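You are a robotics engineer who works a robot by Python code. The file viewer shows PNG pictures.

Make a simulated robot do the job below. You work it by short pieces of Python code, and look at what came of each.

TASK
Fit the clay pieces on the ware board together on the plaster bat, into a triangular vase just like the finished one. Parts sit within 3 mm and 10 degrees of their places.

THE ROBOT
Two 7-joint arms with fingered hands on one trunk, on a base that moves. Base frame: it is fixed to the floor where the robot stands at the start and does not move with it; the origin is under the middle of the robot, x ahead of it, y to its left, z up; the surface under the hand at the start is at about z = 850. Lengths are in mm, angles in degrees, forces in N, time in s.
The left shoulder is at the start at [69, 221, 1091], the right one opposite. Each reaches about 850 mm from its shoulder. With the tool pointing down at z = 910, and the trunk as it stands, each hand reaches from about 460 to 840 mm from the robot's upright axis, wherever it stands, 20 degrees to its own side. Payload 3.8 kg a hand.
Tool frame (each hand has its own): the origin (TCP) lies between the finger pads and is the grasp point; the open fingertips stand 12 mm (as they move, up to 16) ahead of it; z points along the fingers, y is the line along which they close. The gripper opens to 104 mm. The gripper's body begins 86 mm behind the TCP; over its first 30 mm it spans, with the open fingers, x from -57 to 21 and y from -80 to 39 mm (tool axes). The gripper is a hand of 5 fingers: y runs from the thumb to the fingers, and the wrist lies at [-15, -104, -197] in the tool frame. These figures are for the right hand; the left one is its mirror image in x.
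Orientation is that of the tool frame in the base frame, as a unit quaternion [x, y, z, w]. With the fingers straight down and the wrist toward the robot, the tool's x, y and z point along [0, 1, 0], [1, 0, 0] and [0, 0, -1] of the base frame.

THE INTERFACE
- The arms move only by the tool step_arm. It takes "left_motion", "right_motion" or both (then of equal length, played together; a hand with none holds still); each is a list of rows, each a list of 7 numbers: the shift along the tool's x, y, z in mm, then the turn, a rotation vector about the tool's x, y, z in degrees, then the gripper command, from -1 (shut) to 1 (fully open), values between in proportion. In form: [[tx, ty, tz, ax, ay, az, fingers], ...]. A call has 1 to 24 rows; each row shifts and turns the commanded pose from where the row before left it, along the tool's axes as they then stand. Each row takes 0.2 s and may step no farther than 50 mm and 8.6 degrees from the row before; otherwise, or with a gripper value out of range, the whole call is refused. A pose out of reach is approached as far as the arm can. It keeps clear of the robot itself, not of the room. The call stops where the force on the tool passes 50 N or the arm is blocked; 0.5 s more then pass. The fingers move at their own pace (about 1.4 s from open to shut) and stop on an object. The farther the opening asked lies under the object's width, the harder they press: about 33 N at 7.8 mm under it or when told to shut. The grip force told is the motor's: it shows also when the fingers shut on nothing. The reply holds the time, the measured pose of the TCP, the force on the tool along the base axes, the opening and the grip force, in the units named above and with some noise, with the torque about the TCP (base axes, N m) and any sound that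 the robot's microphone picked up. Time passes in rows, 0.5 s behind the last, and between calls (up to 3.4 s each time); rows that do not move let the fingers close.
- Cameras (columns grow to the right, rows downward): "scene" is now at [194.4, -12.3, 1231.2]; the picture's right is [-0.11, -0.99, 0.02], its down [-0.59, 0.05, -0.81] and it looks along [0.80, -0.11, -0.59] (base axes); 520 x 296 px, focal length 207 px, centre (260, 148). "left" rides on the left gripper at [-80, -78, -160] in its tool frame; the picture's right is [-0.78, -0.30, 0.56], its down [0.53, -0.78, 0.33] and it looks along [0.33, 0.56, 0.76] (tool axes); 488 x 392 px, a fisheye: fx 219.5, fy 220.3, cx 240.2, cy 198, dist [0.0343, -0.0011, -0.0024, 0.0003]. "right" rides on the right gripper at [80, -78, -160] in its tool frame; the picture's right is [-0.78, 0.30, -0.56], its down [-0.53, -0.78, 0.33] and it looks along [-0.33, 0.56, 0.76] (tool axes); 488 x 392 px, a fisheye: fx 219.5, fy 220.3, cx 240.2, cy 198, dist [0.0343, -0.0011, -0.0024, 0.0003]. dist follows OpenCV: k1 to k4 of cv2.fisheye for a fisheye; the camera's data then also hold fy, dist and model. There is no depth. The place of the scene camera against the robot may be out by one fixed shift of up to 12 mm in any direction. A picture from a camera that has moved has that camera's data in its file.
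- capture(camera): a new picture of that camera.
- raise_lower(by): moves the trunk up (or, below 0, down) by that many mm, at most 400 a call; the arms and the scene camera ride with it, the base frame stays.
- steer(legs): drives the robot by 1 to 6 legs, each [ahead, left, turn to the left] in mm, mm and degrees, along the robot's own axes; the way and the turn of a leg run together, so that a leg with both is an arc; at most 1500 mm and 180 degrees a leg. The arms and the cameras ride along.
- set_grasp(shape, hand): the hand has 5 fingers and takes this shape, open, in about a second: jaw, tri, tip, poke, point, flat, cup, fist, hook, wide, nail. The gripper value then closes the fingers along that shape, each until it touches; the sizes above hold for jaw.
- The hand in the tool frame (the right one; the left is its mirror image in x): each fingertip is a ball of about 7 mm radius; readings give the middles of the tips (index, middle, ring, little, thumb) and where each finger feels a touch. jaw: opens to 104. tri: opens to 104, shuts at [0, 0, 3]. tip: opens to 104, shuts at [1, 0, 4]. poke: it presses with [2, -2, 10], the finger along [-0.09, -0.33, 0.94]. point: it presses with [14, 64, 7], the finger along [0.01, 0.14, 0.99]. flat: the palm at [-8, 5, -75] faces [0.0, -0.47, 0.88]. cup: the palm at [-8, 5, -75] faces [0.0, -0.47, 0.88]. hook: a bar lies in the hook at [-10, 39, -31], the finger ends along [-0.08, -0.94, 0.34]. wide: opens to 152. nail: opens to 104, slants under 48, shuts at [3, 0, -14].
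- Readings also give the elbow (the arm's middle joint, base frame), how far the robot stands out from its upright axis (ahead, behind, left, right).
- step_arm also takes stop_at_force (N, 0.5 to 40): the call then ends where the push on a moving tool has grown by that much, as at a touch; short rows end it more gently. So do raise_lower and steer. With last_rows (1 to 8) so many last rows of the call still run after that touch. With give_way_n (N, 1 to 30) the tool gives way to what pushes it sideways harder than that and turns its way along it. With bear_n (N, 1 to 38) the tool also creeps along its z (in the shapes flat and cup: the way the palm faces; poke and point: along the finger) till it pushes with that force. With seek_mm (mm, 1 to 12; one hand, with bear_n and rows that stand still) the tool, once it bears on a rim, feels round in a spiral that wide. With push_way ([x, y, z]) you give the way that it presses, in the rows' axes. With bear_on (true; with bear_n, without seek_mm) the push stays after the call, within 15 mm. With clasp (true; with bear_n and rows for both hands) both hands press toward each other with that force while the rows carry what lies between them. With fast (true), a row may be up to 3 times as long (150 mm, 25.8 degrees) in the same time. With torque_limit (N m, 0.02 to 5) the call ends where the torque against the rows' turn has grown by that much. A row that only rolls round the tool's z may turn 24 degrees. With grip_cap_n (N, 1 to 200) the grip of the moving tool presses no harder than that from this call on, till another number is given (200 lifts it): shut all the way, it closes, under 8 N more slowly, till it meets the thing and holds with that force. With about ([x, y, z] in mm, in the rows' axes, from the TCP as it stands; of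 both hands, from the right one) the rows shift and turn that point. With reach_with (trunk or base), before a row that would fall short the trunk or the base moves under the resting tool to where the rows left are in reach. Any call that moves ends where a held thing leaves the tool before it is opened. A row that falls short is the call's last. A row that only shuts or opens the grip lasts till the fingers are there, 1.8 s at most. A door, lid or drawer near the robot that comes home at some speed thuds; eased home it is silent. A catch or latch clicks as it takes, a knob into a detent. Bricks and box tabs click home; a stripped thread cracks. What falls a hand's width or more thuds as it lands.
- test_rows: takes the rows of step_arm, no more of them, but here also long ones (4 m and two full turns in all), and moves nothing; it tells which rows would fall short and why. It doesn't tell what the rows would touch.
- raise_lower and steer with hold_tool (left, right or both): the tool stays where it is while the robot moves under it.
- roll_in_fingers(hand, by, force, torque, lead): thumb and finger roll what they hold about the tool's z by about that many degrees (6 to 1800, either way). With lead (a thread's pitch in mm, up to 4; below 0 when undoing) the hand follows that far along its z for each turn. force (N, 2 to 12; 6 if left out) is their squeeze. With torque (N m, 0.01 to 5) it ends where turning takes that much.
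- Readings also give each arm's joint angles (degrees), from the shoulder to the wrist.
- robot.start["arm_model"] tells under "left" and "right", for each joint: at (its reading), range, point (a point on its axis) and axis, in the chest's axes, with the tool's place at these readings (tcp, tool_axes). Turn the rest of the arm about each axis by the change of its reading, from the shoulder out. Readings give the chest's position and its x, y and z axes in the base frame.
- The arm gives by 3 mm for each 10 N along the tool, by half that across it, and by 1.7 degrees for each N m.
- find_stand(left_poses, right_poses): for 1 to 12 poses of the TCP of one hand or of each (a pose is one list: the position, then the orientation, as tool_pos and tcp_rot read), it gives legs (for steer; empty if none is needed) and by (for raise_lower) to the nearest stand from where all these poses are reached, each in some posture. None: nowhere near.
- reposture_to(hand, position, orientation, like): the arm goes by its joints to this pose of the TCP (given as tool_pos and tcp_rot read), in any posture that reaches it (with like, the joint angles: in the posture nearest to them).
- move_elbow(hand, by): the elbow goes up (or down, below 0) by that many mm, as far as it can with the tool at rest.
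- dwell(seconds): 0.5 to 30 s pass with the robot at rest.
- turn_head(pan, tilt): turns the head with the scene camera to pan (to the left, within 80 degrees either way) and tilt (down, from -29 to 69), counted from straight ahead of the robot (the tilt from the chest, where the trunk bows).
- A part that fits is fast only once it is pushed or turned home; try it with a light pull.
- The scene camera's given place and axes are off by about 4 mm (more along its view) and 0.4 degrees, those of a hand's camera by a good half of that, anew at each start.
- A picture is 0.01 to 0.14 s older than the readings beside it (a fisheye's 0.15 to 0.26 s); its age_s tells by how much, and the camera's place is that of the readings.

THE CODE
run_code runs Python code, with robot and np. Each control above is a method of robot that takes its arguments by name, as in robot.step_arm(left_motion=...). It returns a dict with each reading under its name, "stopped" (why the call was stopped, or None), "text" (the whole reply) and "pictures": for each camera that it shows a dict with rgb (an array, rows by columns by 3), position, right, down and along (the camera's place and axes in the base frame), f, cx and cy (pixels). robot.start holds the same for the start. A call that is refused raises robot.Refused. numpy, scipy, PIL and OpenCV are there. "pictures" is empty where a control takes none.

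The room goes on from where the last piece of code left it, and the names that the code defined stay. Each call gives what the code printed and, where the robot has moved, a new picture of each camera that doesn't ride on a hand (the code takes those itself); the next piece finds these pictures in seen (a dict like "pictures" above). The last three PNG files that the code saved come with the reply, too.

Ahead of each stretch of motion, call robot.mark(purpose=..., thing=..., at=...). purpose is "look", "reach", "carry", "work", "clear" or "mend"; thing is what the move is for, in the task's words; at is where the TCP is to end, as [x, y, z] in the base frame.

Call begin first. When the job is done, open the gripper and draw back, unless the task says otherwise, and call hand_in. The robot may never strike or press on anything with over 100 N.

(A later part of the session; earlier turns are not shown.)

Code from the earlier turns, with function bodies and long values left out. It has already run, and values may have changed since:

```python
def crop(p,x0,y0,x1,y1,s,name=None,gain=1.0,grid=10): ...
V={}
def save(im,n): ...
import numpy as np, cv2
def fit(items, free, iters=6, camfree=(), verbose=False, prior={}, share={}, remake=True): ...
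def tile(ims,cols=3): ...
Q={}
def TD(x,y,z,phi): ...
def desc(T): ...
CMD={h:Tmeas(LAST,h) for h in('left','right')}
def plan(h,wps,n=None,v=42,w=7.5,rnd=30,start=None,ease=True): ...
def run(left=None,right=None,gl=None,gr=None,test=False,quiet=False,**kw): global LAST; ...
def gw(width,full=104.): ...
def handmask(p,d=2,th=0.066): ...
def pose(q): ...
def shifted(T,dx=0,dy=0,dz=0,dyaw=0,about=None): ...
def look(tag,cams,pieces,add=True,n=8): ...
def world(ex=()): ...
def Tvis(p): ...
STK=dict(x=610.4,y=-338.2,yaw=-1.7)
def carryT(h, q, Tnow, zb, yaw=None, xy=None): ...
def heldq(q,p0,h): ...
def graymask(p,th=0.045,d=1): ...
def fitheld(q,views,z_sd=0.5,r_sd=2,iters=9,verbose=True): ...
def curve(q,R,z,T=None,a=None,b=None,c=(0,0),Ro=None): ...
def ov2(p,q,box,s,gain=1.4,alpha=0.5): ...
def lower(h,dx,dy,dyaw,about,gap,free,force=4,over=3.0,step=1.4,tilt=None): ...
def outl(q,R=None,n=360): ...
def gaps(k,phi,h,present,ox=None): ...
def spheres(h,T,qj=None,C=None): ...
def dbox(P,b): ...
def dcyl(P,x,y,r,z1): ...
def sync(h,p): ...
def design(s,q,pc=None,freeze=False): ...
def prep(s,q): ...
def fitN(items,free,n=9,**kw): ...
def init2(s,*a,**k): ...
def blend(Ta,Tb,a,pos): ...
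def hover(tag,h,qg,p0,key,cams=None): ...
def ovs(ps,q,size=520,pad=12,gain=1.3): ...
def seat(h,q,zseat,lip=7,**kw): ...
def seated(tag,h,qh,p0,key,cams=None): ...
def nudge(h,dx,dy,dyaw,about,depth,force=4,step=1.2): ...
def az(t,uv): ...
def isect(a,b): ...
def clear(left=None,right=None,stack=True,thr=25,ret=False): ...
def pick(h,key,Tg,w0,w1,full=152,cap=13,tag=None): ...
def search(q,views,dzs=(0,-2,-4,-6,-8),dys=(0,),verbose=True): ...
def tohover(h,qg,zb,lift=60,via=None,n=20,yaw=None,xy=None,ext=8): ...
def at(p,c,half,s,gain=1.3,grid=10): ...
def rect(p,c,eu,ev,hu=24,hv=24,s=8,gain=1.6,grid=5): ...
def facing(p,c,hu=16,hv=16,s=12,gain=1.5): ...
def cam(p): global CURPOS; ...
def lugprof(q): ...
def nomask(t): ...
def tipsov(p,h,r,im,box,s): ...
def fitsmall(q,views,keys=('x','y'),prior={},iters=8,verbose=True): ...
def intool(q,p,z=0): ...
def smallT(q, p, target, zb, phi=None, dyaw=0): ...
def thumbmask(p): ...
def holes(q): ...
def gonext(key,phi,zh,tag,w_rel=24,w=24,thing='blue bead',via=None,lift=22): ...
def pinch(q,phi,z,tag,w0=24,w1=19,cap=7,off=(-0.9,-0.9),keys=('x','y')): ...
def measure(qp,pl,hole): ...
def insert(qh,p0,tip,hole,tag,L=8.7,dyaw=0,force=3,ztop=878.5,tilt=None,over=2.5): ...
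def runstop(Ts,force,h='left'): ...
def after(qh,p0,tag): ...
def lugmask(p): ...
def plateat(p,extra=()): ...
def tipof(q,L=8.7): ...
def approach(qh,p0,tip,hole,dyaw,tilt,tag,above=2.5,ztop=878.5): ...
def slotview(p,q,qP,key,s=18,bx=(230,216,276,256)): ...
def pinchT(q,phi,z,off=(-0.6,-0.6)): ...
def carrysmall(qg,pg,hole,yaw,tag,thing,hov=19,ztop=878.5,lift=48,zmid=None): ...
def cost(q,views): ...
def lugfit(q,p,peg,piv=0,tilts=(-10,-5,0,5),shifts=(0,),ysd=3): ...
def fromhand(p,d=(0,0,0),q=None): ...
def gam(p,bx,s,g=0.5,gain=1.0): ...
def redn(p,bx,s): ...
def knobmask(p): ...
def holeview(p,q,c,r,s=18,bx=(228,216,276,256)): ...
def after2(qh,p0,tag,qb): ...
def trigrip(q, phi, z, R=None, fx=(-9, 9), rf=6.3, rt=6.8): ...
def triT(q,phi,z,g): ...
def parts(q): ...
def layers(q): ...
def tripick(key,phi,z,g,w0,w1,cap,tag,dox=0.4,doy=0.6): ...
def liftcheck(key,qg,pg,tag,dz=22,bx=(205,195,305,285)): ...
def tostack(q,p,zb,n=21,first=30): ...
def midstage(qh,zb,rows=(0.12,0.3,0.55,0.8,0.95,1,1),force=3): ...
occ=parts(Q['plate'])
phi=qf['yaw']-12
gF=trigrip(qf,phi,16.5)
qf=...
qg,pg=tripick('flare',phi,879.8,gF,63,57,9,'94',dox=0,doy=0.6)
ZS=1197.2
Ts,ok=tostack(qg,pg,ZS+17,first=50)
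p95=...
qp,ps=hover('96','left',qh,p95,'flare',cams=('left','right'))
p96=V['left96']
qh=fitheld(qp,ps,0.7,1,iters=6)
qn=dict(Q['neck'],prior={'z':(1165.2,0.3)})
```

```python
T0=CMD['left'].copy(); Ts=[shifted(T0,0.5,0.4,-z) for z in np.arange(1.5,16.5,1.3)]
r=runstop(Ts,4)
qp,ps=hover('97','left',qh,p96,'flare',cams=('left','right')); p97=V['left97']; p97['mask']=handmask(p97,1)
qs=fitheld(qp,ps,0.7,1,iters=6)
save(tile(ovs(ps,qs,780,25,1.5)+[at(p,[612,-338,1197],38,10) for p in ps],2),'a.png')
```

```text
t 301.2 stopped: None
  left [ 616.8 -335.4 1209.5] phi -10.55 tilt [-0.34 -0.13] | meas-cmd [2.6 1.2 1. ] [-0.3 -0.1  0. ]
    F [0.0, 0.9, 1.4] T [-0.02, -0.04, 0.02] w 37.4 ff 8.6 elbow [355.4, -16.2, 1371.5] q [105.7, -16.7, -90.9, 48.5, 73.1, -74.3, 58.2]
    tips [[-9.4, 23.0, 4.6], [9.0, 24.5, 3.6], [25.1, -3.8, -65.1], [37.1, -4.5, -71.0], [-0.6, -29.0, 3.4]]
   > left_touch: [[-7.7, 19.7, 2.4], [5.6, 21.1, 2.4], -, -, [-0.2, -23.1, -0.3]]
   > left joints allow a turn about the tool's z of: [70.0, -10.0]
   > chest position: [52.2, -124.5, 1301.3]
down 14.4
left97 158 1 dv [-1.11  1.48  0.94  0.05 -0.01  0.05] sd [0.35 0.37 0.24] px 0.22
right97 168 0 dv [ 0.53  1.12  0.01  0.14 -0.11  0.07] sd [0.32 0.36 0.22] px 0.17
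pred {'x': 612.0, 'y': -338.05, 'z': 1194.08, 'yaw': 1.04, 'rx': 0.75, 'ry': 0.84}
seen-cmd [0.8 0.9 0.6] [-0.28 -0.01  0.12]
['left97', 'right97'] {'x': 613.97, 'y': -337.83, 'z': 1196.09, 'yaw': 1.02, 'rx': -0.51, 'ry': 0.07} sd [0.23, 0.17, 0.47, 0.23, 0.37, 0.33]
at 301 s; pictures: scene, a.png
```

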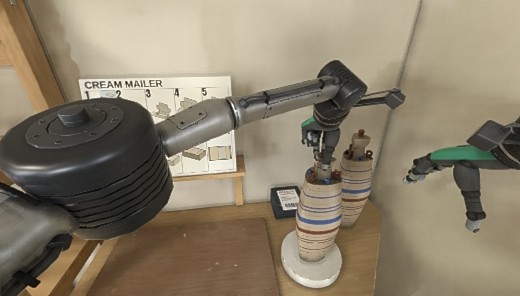

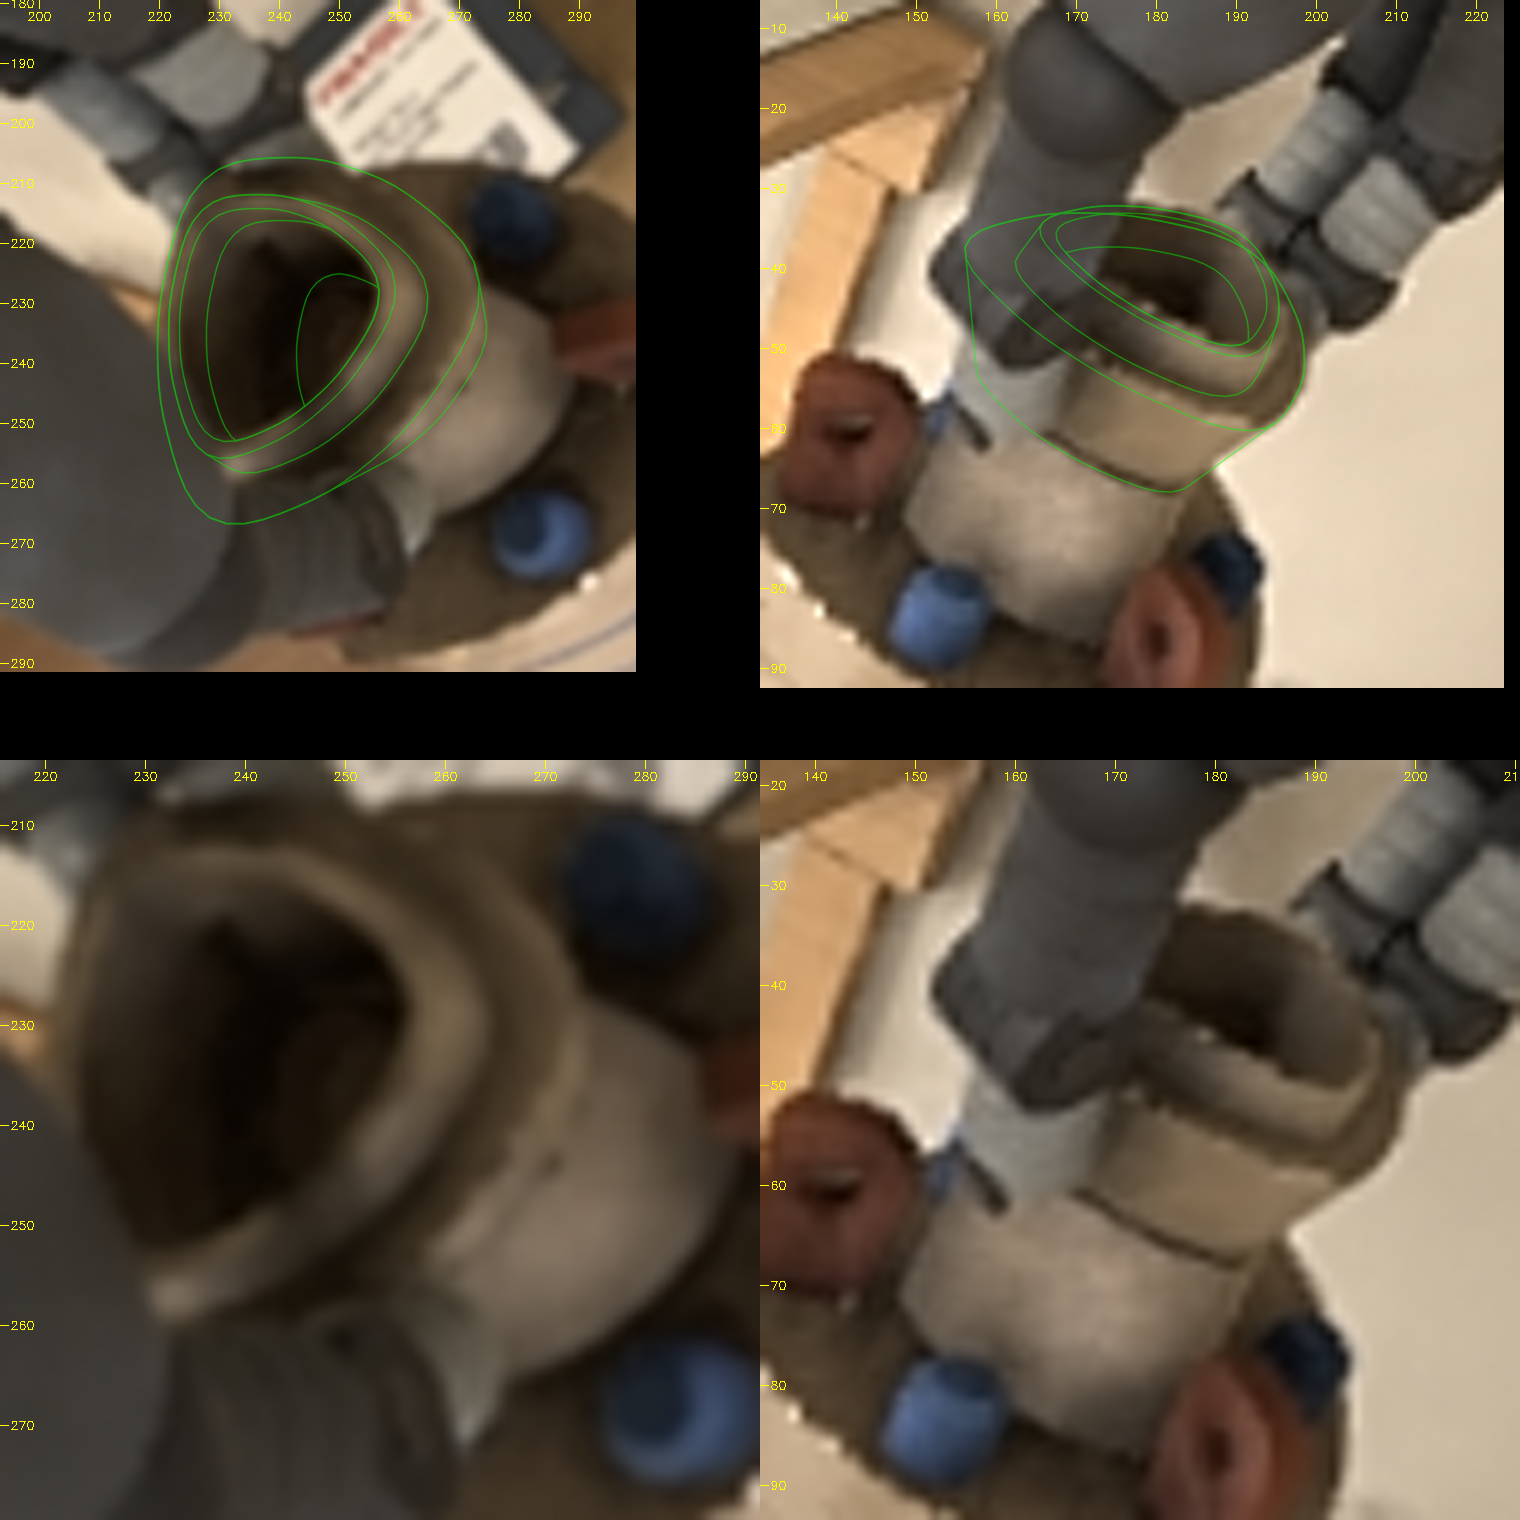

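```python
Q['flare_board']=dict(Q['flare']); Q['flare']=dict(qs,prior={},rx=0,ry=0,z=1197.2,x=612.8); STK['top']=1224
qd=Q['lid']; phi=qd['yaw']-12; gD=trigrip(qd,phi,10); print(gD)
Tg=triT(qd,phi,876,gD); Th=shifted(Tg,0,0,28)
robot.mark(purpose='reach',thing='lid with knob',at=[float(v) for v in Tg[:3,3]])
T0=CMD['left'].copy(); T1=shifted(T0,0,0,40); T2=blend(T1,Th,0.3,[578,-235,1246])
Ts=[T0,T0]+plan('left',[T1,T2,shifted(Th,6,-14,40),Th],rnd=16,n=19)+[Th]
g=[gw(54),gw(66)]+[gw(67)]*20
r=run(left=Ts,gl=g,test=True); clear(left=Ts,thr=45)
for T in Ts[:7]: print(desc(T))
if 'every row' in r['text']:
    r=run(left=Ts,gl=g)
    ps=look('98',('left','right'),world()); pl,pr=ps; pl['mask']=handmask(pl,1); sync('left',pl)
    qd=fitsmall(Q['lid'],[pl],keys=('x','y','yaw'))
    qf=dict(Q['flare'],prior={'z':(1197.3,0.3)}); fit([(qf,[(pr,)])],[['x','y','yaw','z']]); print(pose(qf))
    save(tile([ovs([pl],qd,700,25,1.5)[0],ovs([pr],qf,800,34,1.4)[0]],2),'a.png')
```

```text
{'ox': np.float64(-3.5), 'oy': np.float64(-0.9), 'span': np.float64(64.5), 'fy': np.float64(33.1), 'ty': np.float64(-31.4), 'ang': array([-25.,  33.,  -1.])}
22 rows: every row is in reach
left fingertips at the last pose, as now bent (base frame): [[499.0, -22.0, 899.0], [507.0, -6.0, 899.0], [486.0, 20.0, 968.0], [489.0, 31.0, 974.0], [454.0, 4.0, 900.0]]
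{'left-stack': (-8.0, 0, 'tip'), 'arms': (82.2, 1, 'camera/knuckle')}
[ 614.77 -335.94 1208.91] phi -10.56 tilt [0. 0.]
[ 614.77 -335.94 1208.91] phi -10.56 tilt [0. 0.]
[ 614.77 -335.94 1218.49] phi -10.56 tilt [0. 0.]
[ 614.21 -334.42 1240.09] phi -10.61 tilt [0. 0.]
[ 605.51 -310.54 1248.18] phi -11.41 tilt [0. 0.]
[ 593.81 -278.41 1247.25] phi -12.48 tilt [0. 0.]
[ 582.15 -246.44 1245.99] phi -13.55 tilt [0. 0.]
t 307.1 stopped: None
  left [480.4  -7.5 902.9] phi -21.60 tilt [-0.16  0.03] | meas-cmd [-0.2 -3.6 -1.1] [-0.2  0.   0.2]
    F [0.2, 0.0, 0.2] T [0.0, -0.01, -0.03] w 64.7 ff 0.1 elbow [275.4, 320.1, 1245.0] q [77.0, 54.7, -112.3, 120.1, 25.0, -47.6, 73.2]
    tips [[-8.6, 39.2, 4.7], [7.9, 41.0, 4.2], [25.5, -7.2, -55.6], [37.0, -8.4, -61.8], [-0.2, -41.1, 2.8]]
   > left joints allow a turn about the tool's z of: [30.0, -120.0]
   > chest position: [52.8, -124.2, 1303.5]
left98 130 1 dv [ 0.11 -0.64  0.15 -0.02 -0.03  0.08] sd [0.13 0.13 0.12] px 0.33
right98 148 0 dv [ 0.76  0.86  0.01  0.12 -0.09  0.07] sd [0.33 0.37 0.23] px 0.2
seen-cmd [-1.  -3.1  0. ] [-0.23  0.02  0.11]
{'x': 477.7, 'y': -6.88, 'z': 862.35, 'yaw': -7.69, 'rx': 0.0, 'ry': 0.0} {} sd [0.1, 0.1, 0.56]
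{'x': 612.85, 'y': -337.29, 'z': 1197.28, 'yaw': 0.14, 'rx': 0.0, 'ry': 0.0}
at 307 s; pictures: scene, a.png
```

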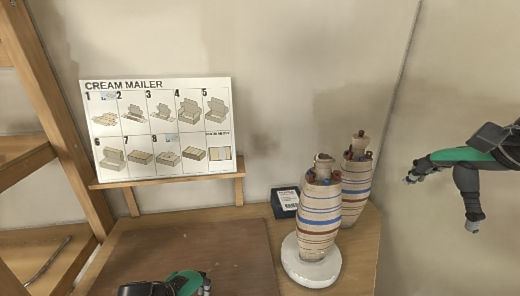

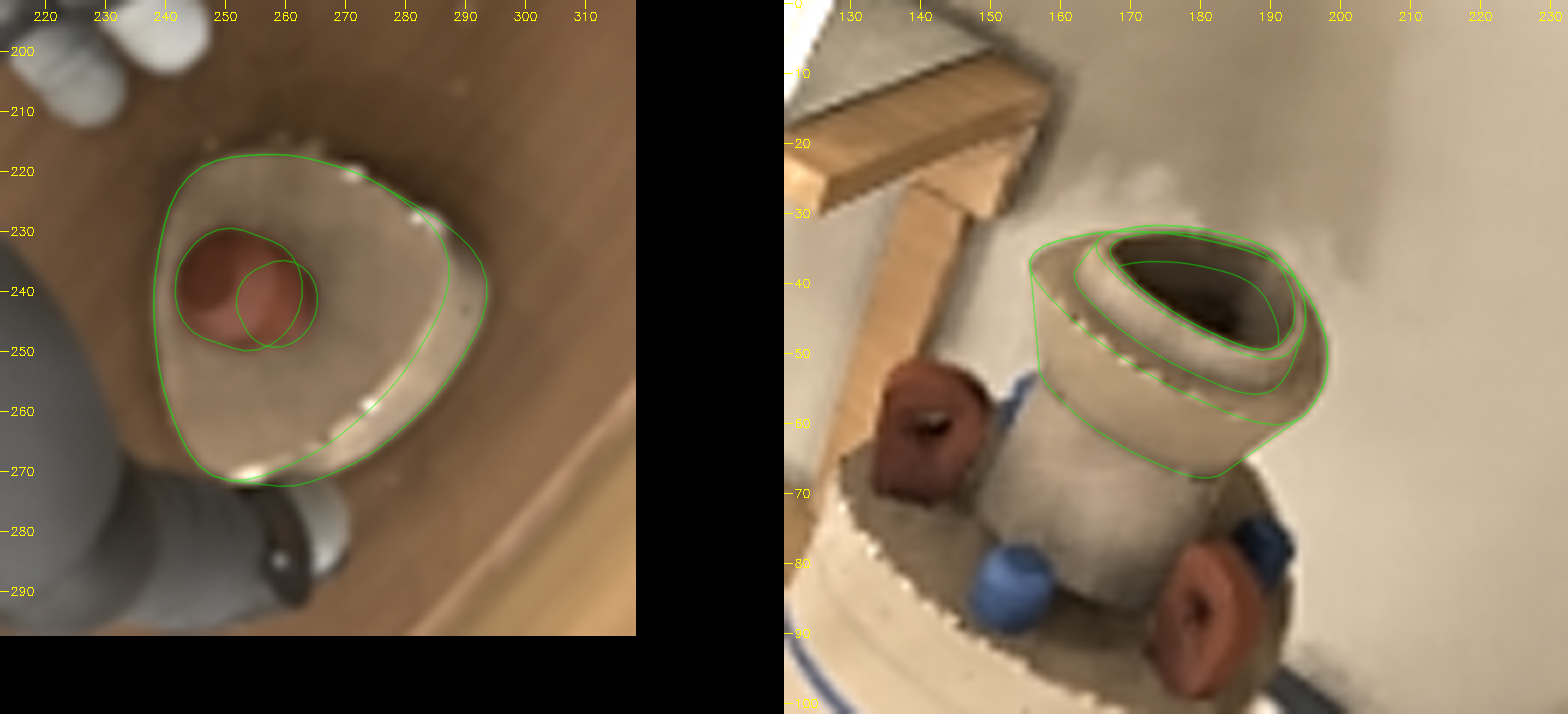

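```python
Q['flare'].update(x=612.6,y=-337.7,yaw=0.3); Q['lid'].update(x=477.8,y=-6.9,yaw=-8.7)
CMD['left'][:3,3]+=[-0.3,-1.0,0]
qg,pg=tripick('lid',phi,876.0,gD,65,58,9,'99',dox=0,doy=0.6)
```

```text
t 309.7 stopped: None
  left [479.6  -1.3 872.6] phi -21.60 tilt [-0.16  0.03] | meas-cmd [ 0.2  2.5 -3.4] [-0.2  0.   0.2]
    F [0.0, -0.8, 0.0] T [-0.01, -0.02, -0.01] w 46.0 ff 9.1 elbow [275.7, 313.9, 1232.3] q [75.0, 53.5, -114.3, 116.8, 20.6, -45.0, 76.2]
    tips [[-8.8, 31.6, 3.8], [9.3, 29.8, 3.3], [23.7, -7.0, -60.5], [35.0, -7.4, -67.7], [0.0, -30.9, 2.9]]
   > left_touch: [[-5.6, 26.8, 4.4], [6.0, 25.0, 4.2], -, -, [-0.1, -26.0, 3.1]]
   > left joints allow a turn about the tool's z of: [40.0, -130.0]
   > chest position: [53.4, -124.6, 1301.7]
left99 136 0 dv [-1.1  -0.4  -0.23 -0.11 -0.06  0.1 ] sd [0.11 0.1  0.11] px 0.31
seen-cmd [-0.5  1.7 -0.6] [-0.23 -0.07  0.2 ]
{'x': 477.61, 'y': -6.0, 'z': 862.35, 'yaw': -10.67, 'rx': 0.0, 'ry': 0.0} {} sd [0.12, 0.13, 0.79]
[-4.09  0.28 13.1 ]
at 310 s; pictures: scene, a.png
```

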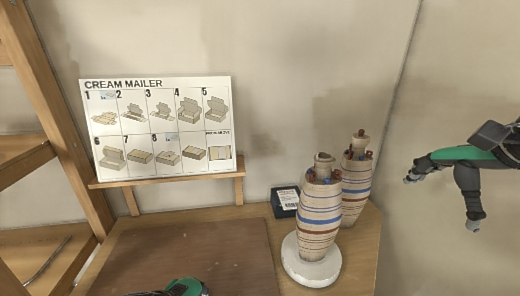

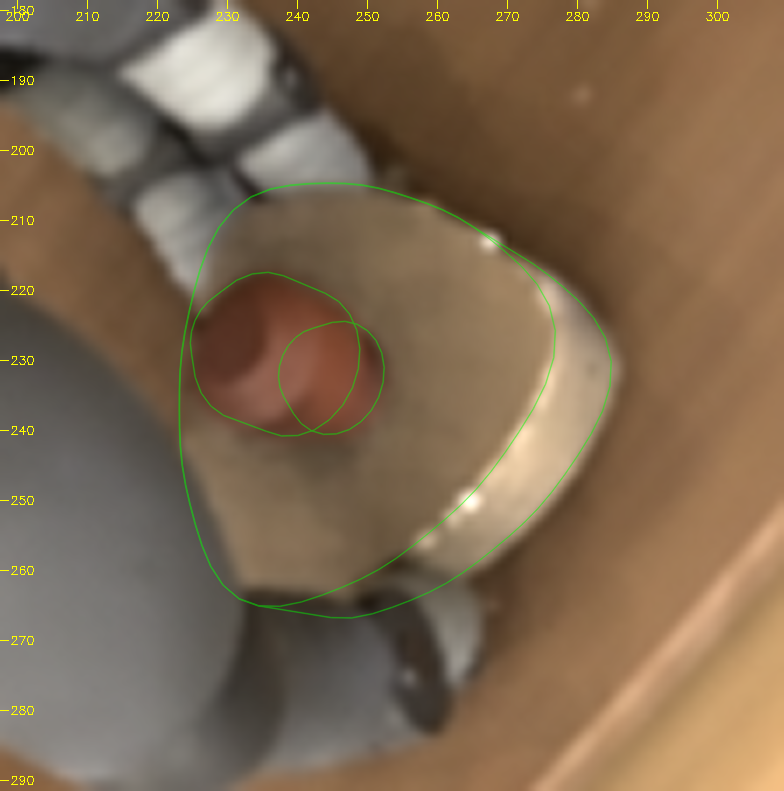

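```python
ZS=1216.7; STK.update(x=612.2,y=-337.9,yaw=0.0)
Ts,ok=tostack(qg,pg,ZS+18,first=45)
robot.mark(purpose='carry',thing='lid with knob',at=[float(v) for v in shifted(Ts[-1],0,0,-18)[:3,3]])
if ok:
    r=run(left=Ts)
    qp,ps=hover('100','left',qg,pg,'lid',cams=('left','right')); p100=V['left100']; p100['mask']=handmask(p100,1)
    qh=fitheld(qp,ps,0.7,1,iters=6)
    qf=dict(Q['flare'],prior={'z':(1197.3,0.3)}); fit([(qf,[(p,[qh]) for p in ps])],[['x','y','yaw','z']]); print(pose(qf))
    save(tile(ovs(ps,qh,780,22,1.5)+ovs(ps,qf,780,15,1.5),2),'a.png')
```

```text
23 rows: every row is in reach
left fingertips at the last pose, as now bent (base frame): [[644.0, -347.0, 1244.0], [646.0, -329.0, 1244.0], [613.0, -307.0, 1309.0], [615.0, -296.0, 1315.0], [585.0, -326.0, 1245.0]]
{'left-stack': (15.8, 22, 'tip'), 'arms': (94.9, 18, 'camera/camera')}
t 314.4 stopped: None
  left [ 614.4 -332.2 1246.7] phi -11.12 tilt [-0.32  0.03] | meas-cmd [ 1.7  1.6 -1.1] [-0.3  0.   0. ]
    F [-0.2, -0.2, -0.7] T [0.03, -0.01, -0.02] w 45.6 ff 8.8 elbow [351.2, -18.0, 1382.2] q [108.3, -17.1, -87.0, 45.9, 73.7, -77.2, 54.5]
    tips [[-8.8, 31.6, 3.8], [9.3, 29.8, 3.3], [25.3, -3.5, -64.9], [36.9, -6.0, -71.0], [0.0, -30.9, 2.9]]
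   > left_touch: [[-6.5, 27.1, 3.6], [6.0, 25.3, 3.7], -, -, [0.1, -25.6, 3.2]]
   > left joints allow a turn about the tool's z of: [60.0, -10.0]
   > chest position: [53.6, -124.4, 1302.1]
left100 154 0 dv [ 0.3   1.64  0.01 -0.06 -0.09  0.05] sd [0.42 0.47 0.31] px 0.26
right100 164 0 dv [ 1.22  1.45  0.23  0.11 -0.12  0.07] sd [0.31 0.36 0.21] px 0.18
pred {'x': 613.15, 'y': -335.45, 'z': 1233.39, 'yaw': -0.09, 'rx': -0.17, 'ry': 0.03}
seen-cmd [ 1.   2.5 -1.3] [-0.39 -0.08  0.11]
['left100', 'right100'] {'x': 611.37, 'y': -335.91, 'z': 1234.81, 'yaw': -0.05, 'rx': 0.65, 'ry': 0.75} sd [0.16, 0.14, 0.54, 0.13, 0.32, 0.28]
{'x': 612.52, 'y': -337.38, 'z': 1197.38, 'yaw': -1.59, 'rx': 0.0, 'ry': 0.0}
at 314 s; pictures: scene, a.png
```

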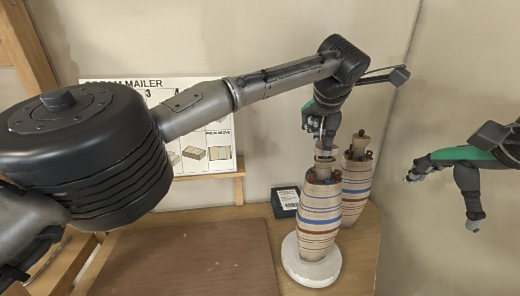

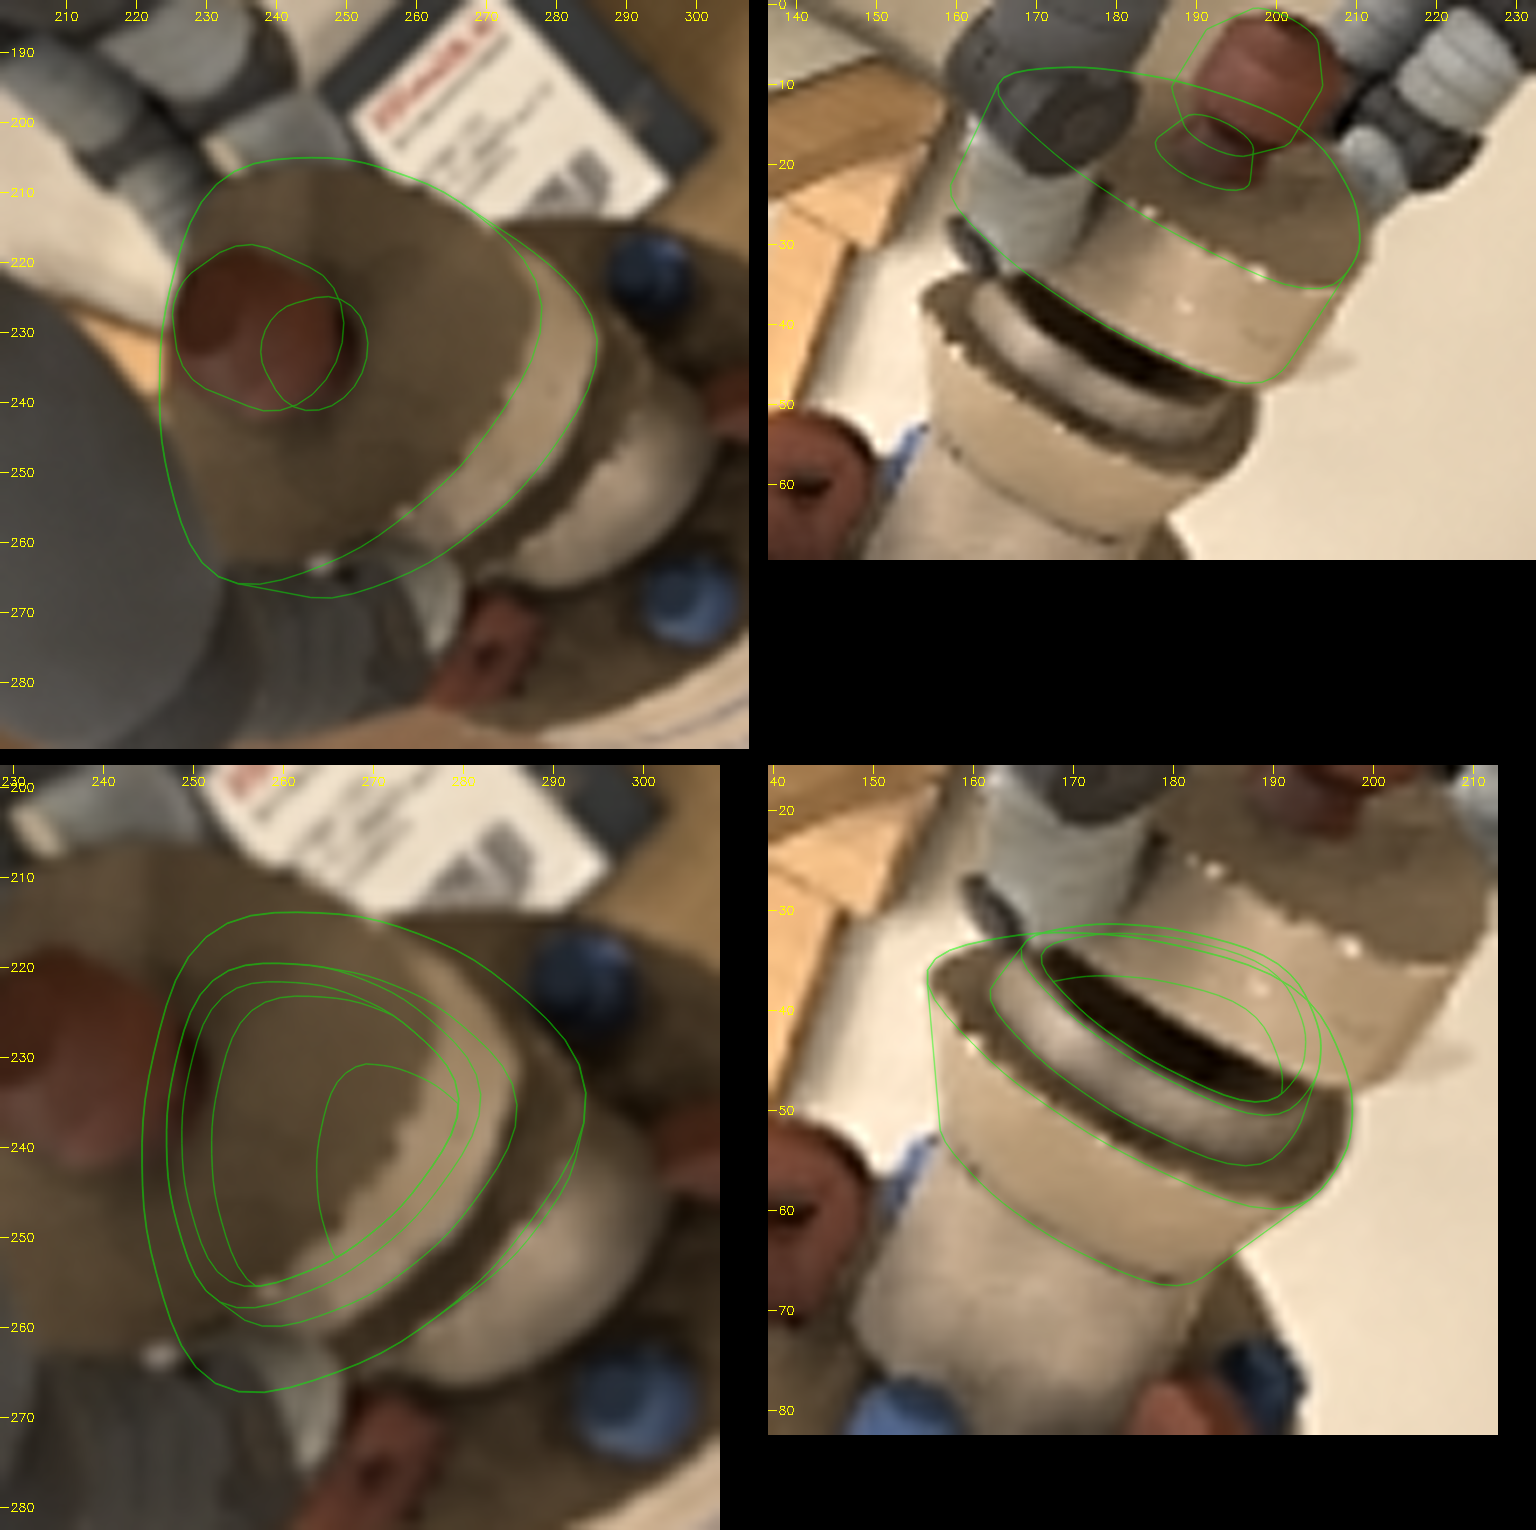

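```python
qh.update(x=612.6,y=-336.1,z=1233.9,rx=0.1,ry=0.2,yaw=0.0)
STK.update(x=612.3,y=-337.8,yaw=-0.3)
r=midstage(qh,ZS+9.8,rows=(0.2,0.55,0.9,1,1))
qp,ps=hover('101','left',qh,p100,'lid',cams=('left','right')); p101=V['left101']; p101['mask']=handmask(p101,1)
qh=fitheld(qp,ps,0.5,0.7,iters=6)
qf=dict(Q['flare'],prior={'z':(1197.3,0.3)}); fit([(qf,[(p,[qh]) for p in ps])],[['x','y','yaw','z']]); print(pose(qf))
save(tile(ovs(ps,qp,780,22,1.5)+ovs(ps,qh,780,22,1.5),2),'a.png')
```

```text
t 316.0 stopped: None
  left [ 615.  -334.  1240.8] phi -11.12 tilt [-0.32  0.03] | meas-cmd [ 1.9 -0.3  1.3] [-0.3  0.   0.3]
    F [-0.3, -0.5, -0.6] T [-0.01, -0.01, -0.01] w 45.4 ff 9.1 elbow [354.3, -16.8, 1379.9] q [107.6, -17.0, -87.4, 46.6, 73.2, -76.7, 55.1]
    tips [[-8.8, 31.6, 3.8], [9.3, 29.8, 3.3], [25.3, -3.5, -64.9], [36.9, -6.0, -71.0], [-1.1, -30.8, 3.0]]
   > left_touch: [[-6.4, 26.9, 4.1], [6.0, 25.2, 4.4], -, -, [-0.6, -25.8, 2.3]]
   > left joints allow a turn about the tool's z of: [60.0, -10.0]
   > chest position: [53.4, -124.8, 1302.1]
down 5.9
left101 160 0 dv [ 0.8   1.71  2.11  0.02 -0.09  0.08] sd [0.39 0.42 0.28] px 0.24
right101 165 0 dv [ 0.66  0.87 -0.01  0.1  -0.1   0.06] sd [0.32 0.36 0.22] px 0.19
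pred {'x': 612.92, 'y': -338.11, 'z': 1226.64, 'yaw': 0.02, 'rx': 0.17, 'ry': 0.16}
seen-cmd [ 0.9  0.4 -0.3] [-0.32 -0.12  0.44]
['left101', 'right101'] {'x': 611.28, 'y': -338.95, 'z': 1227.97, 'yaw': 1.33, 'rx': -0.97, 'ry': 0.54} sd [0.13, 0.1, 0.44, 0.13, 0.29, 0.25]
{'x': 613.23, 'y': -337.17, 'z': 1197.37, 'yaw': -0.6, 'rx': 0.0, 'ry': 0.0}
at 316 s; pictures: scene, a.png
```

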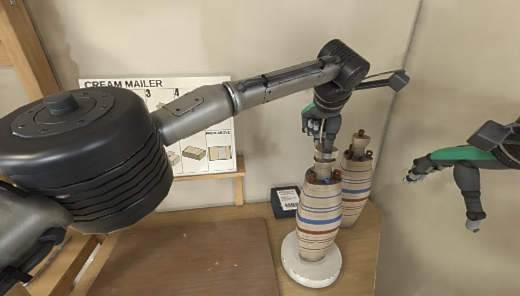

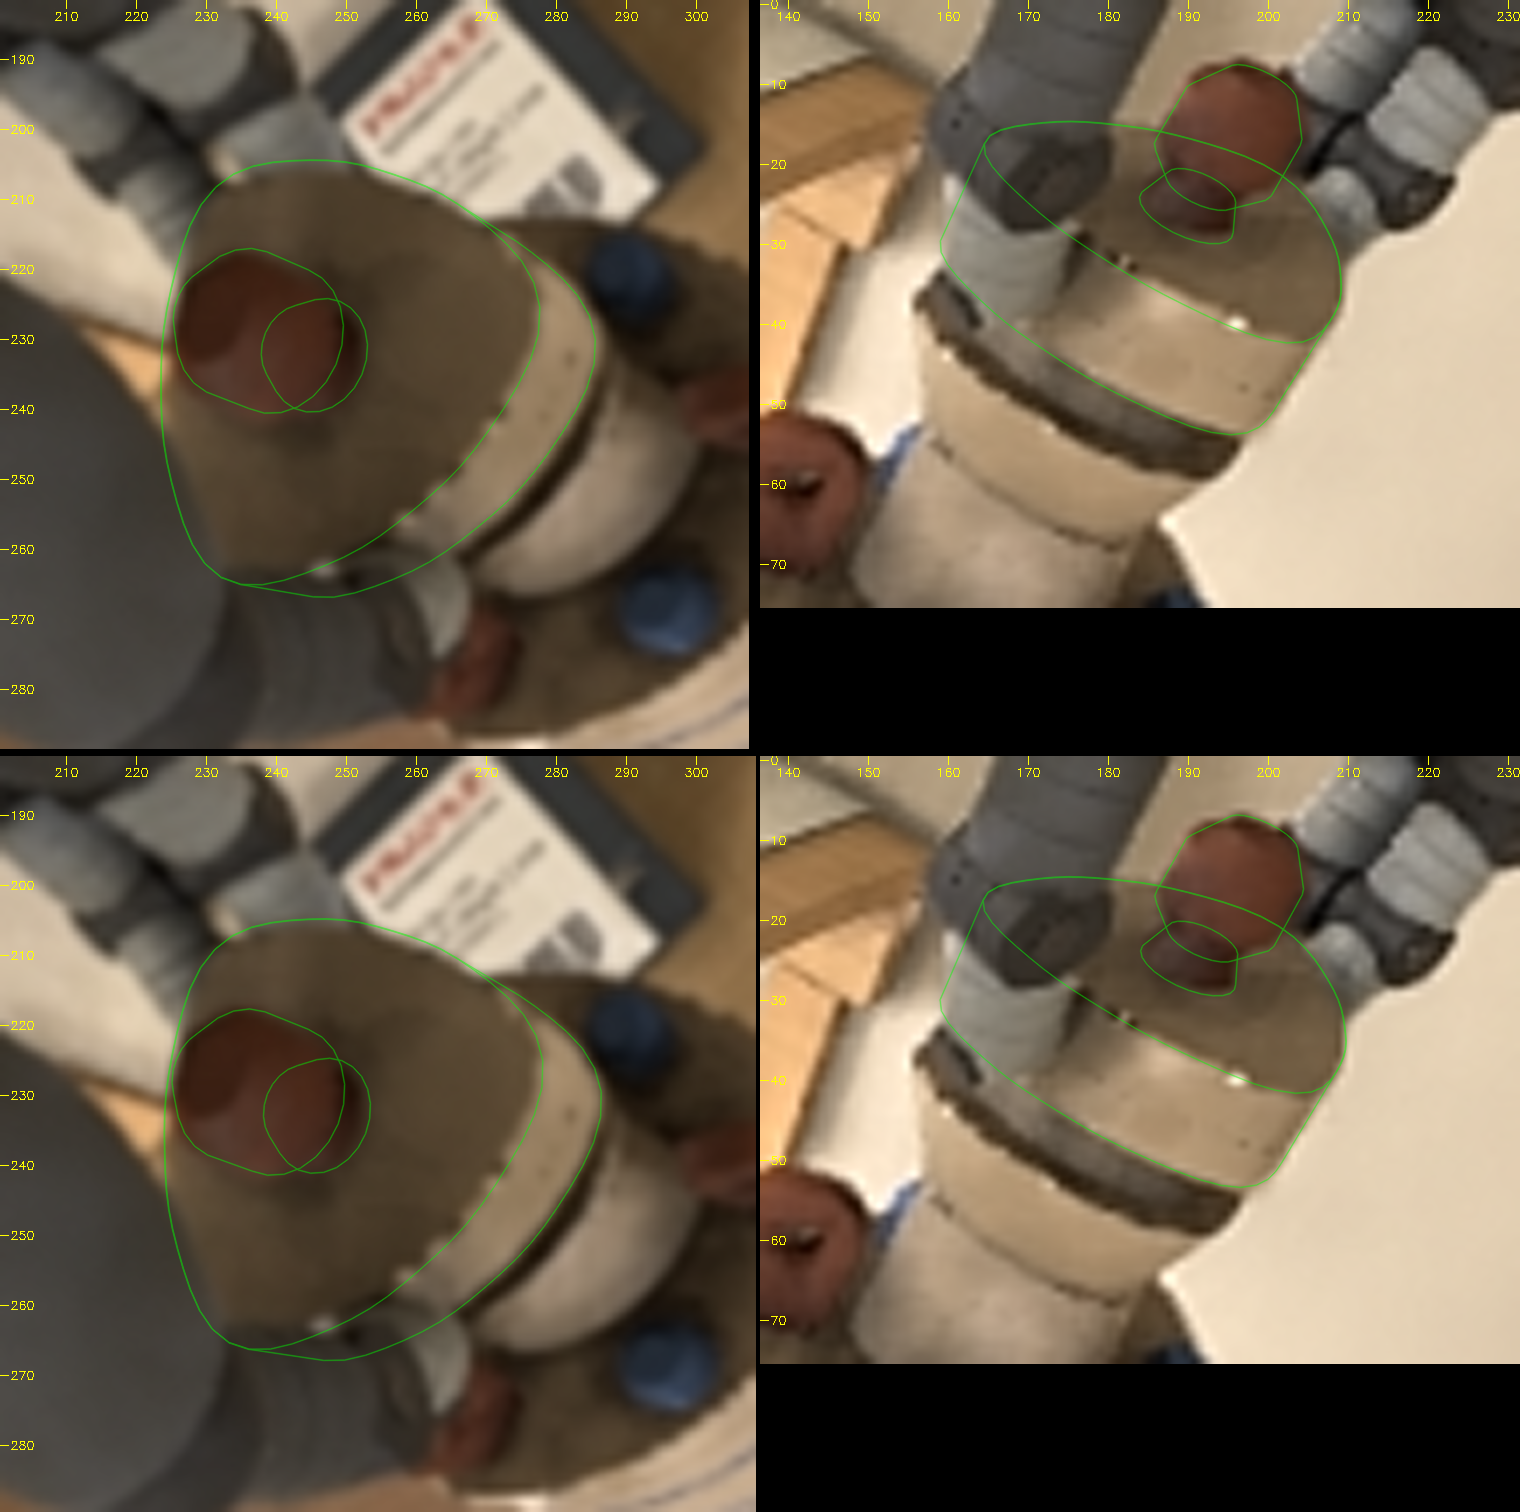

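```python
qh=qp
T0=CMD['left'].copy(); Ts=[shifted(T0,-0.2,0.0,-z) for z in np.arange(1.5,14.6,1.3)]
r=runstop(Ts,3.5)
qp,ps=hover('102','left',qh,p101,'lid',cams=('left','right')); p102=V['left102']; p102['mask']=handmask(p102,1)
qs=fitheld(qp,ps,0.5,0.7,iters=6)
save(tile(ovs(ps,qp,780,25,1.5)+[at(p,[612,-338,1210],38,10) for p in ps],2),'a.png')
```

```text
t 318.6 stopped: None
  left [ 614.8 -333.8 1228.5] phi -11.12 tilt [-0.34 -0.13] | meas-cmd [ 1.3 -0.4  3.7] [-0.3 -0.1  0.3]
    F [0.1, 1.2, 2.4] T [0.0, -0.05, 0.01] w 45.4 ff 8.9 elbow [354.9, -13.8, 1371.8] q [106.4, -16.3, -87.9, 48.2, 72.2, -76.2, 56.4]
    tips [[-8.8, 31.6, 3.8], [9.3, 29.8, 3.3], [25.3, -3.5, -64.9], [36.9, -6.0, -71.0], [-0.1, -30.6, 2.6]]
   > left_touch: [[-7.8, 26.6, 3.8], [6.4, 24.9, 4.3], -, -, [0.0, -25.6, 3.1]]
   > left joints allow a turn about the tool's z of: [60.0, -10.0]
   > chest position: [53.0, -124.7, 1302.1]
down 12.3
left102 163 0 dv [-0.26  0.43  1.46  0.01 -0.11  0.  ] sd [0.37 0.41 0.26] px 0.21
right102 164 0 dv [ 0.65  0.52  0.08  0.09 -0.1   0.06] sd [0.32 0.36 0.22] px 0.17
pred {'x': 612.94, 'y': -337.58, 'z': 1216.13, 'yaw': 0.03, 'rx': 0.09, 'ry': 0.12}
seen-cmd [0.5 0.7 3.9] [-0.4  -0.16  0.45]
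['left102', 'right102'] {'x': 611.7, 'y': -338.25, 'z': 1217.64, 'yaw': 0.29, 'rx': -1.03, 'ry': 0.02} sd [0.18, 0.1, 0.45, 0.14, 0.28, 0.25]
at 319 s; pictures: scene, a.png
```

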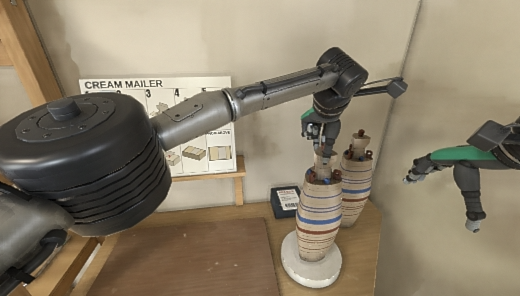

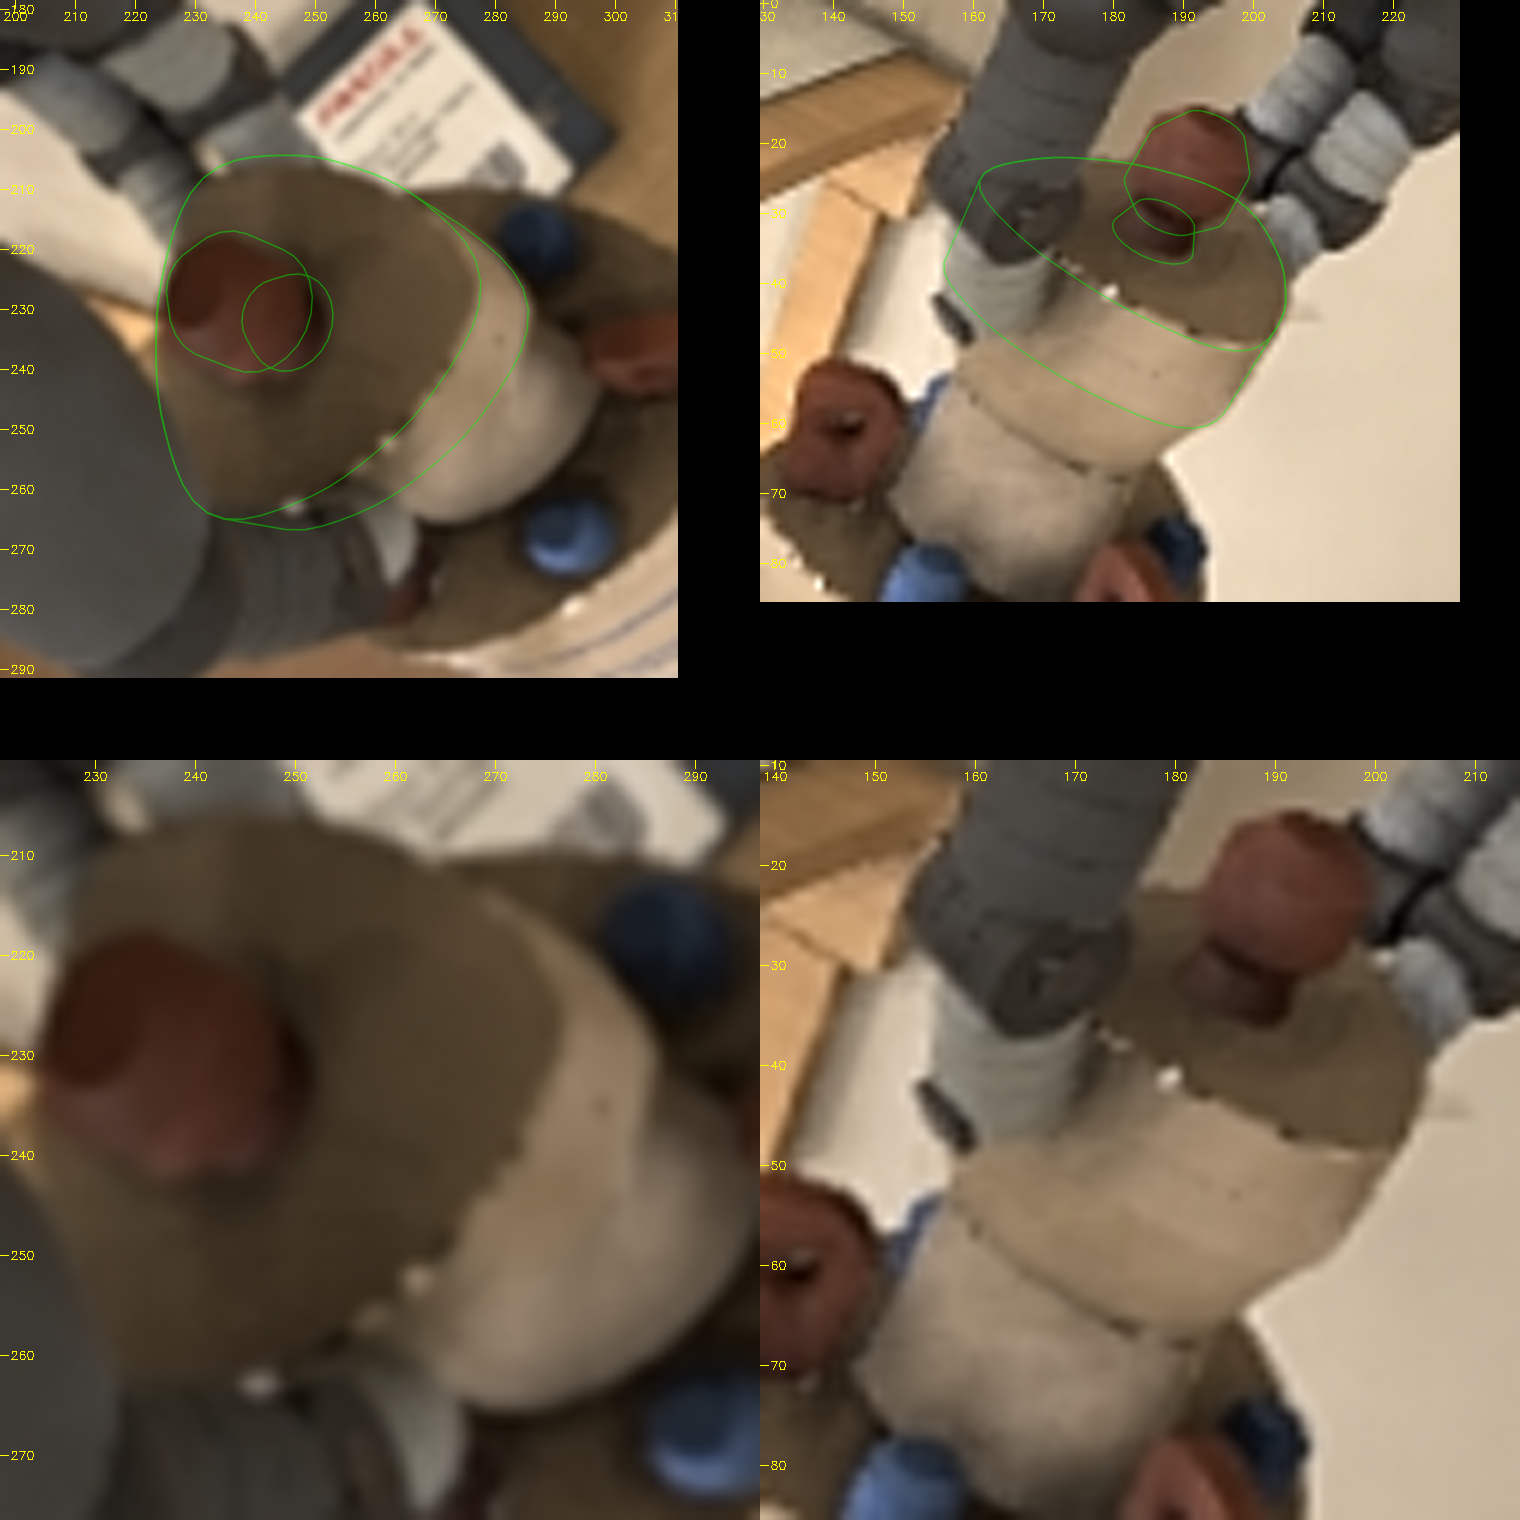

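```python
Q['lid_board']=dict(Q['lid']); Q['lid']=dict(qp,prior={},rx=0,ry=0,z=1216.8); STK['top']=1256
T0=CMD['left'].copy(); Ta=shifted(T0,0,0,0.7); T1=shifted(T0,0,0,44); Te=TD(500,-130,1200,-35)
T2=blend(T1,Te,0.3,[605,-255,1270])
Ts=[Ta,Ta]+plan('left',[T1,T2,Te],rnd=16,n=14,start=Ta)
g=[gw(58),gw(70),gw(82),gw(94)]+[1]*12
r=run(left=Ts,gl=g,test=True); clear(left=Ts,thr=45)
for T in Ts[:8]: print(desc(T))
if 'every row' in r['text']:
    robot.mark(purpose='clear',thing='lid with knob',at=[500.,-130.,1200.])
    r=run(left=Ts,gl=g)
    ps=look('103',('left','right','scene'),world(),n=16); pl,pr,psn=ps
    save(crop(pl,200,0,488,392,4,gain=1.3,grid=20),'a.png'); save(crop(pr,70,0,370,260,5,gain=1.2,grid=20),'b.png'); save(crop(psn,260,115,410,296,7,gain=1.1),'c.png')
```

```text
16 rows: every row is in reach
left fingertips at the last pose, as now bent (base frame): [[521.0, -156.0, 1194.0], [529.0, -140.0, 1194.0], [511.0, -108.0, 1263.0], [516.0, -97.0, 1269.0], [475.0, -114.0, 1195.0]]
{'left-stack': (-8.8, 0, 'thumb'), 'arms': (90.9, 1, 'camera/camera')}
[ 613.82 -332.97 1228.21] phi -11.44 tilt [0. 0.]
[ 613.82 -332.97 1228.21] phi -11.44 tilt [0. 0.]
[ 613.82 -332.97 1235.34] phi -11.44 tilt [0. 0.]
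[ 613.82 -332.97 1252.66] phi -11.44 tilt [0. 0.]
[ 612.88 -324.62 1269.55] phi -12.19 tilt [0. 0.]
[ 610.22 -301.12 1270.9 ] phi -14.33 tilt [0. 0.]
[ 607.36 -275.82 1270.4 ] phi -16.62 tilt [0. 0.]
[ 601.14 -252.56 1267.29] phi -18.93 tilt [0. 0.]
t 323.5 stopped: None
  left [ 500.2 -132.7 1199.2] phi -34.46 tilt [ 0.01 -0.26] | meas-cmd [ 0.2 -2.7 -0.8] [ 0.  -0.3  0.5]
    F [0.7, 0.8, -0.2] T [0.01, 0.01, -0.01] w 100.0 ff 0.0 elbow [336.4, 252.4, 1350.0] q [102.1, 38.0, -84.7, 116.5, 76.2, -71.0, 48.2]
    tips [[-9.7, 57.7, 3.4], [8.2, 58.1, 4.2], [24.7, -7.2, -55.1], [35.6, -8.7, -61.7], [-0.2, -60.2, 2.1]]
   > left joints allow a turn about the tool's z of: [180.0, -160.0]
   > chest position: [53.1, -124.9, 1301.7]
left103 221 1 dv [-0.73  0.08  0.89  0.03  0.01 -0.01] sd [0.32 0.33 0.12] px 0.32
right103 173 0 dv [ 0.69  0.81 -0.15  0.11 -0.13  0.07] sd [0.31 0.36 0.21] px 0.19
scene103 no landmarks
at 324 s; pictures: scene, a.png, b.png, c.png
```

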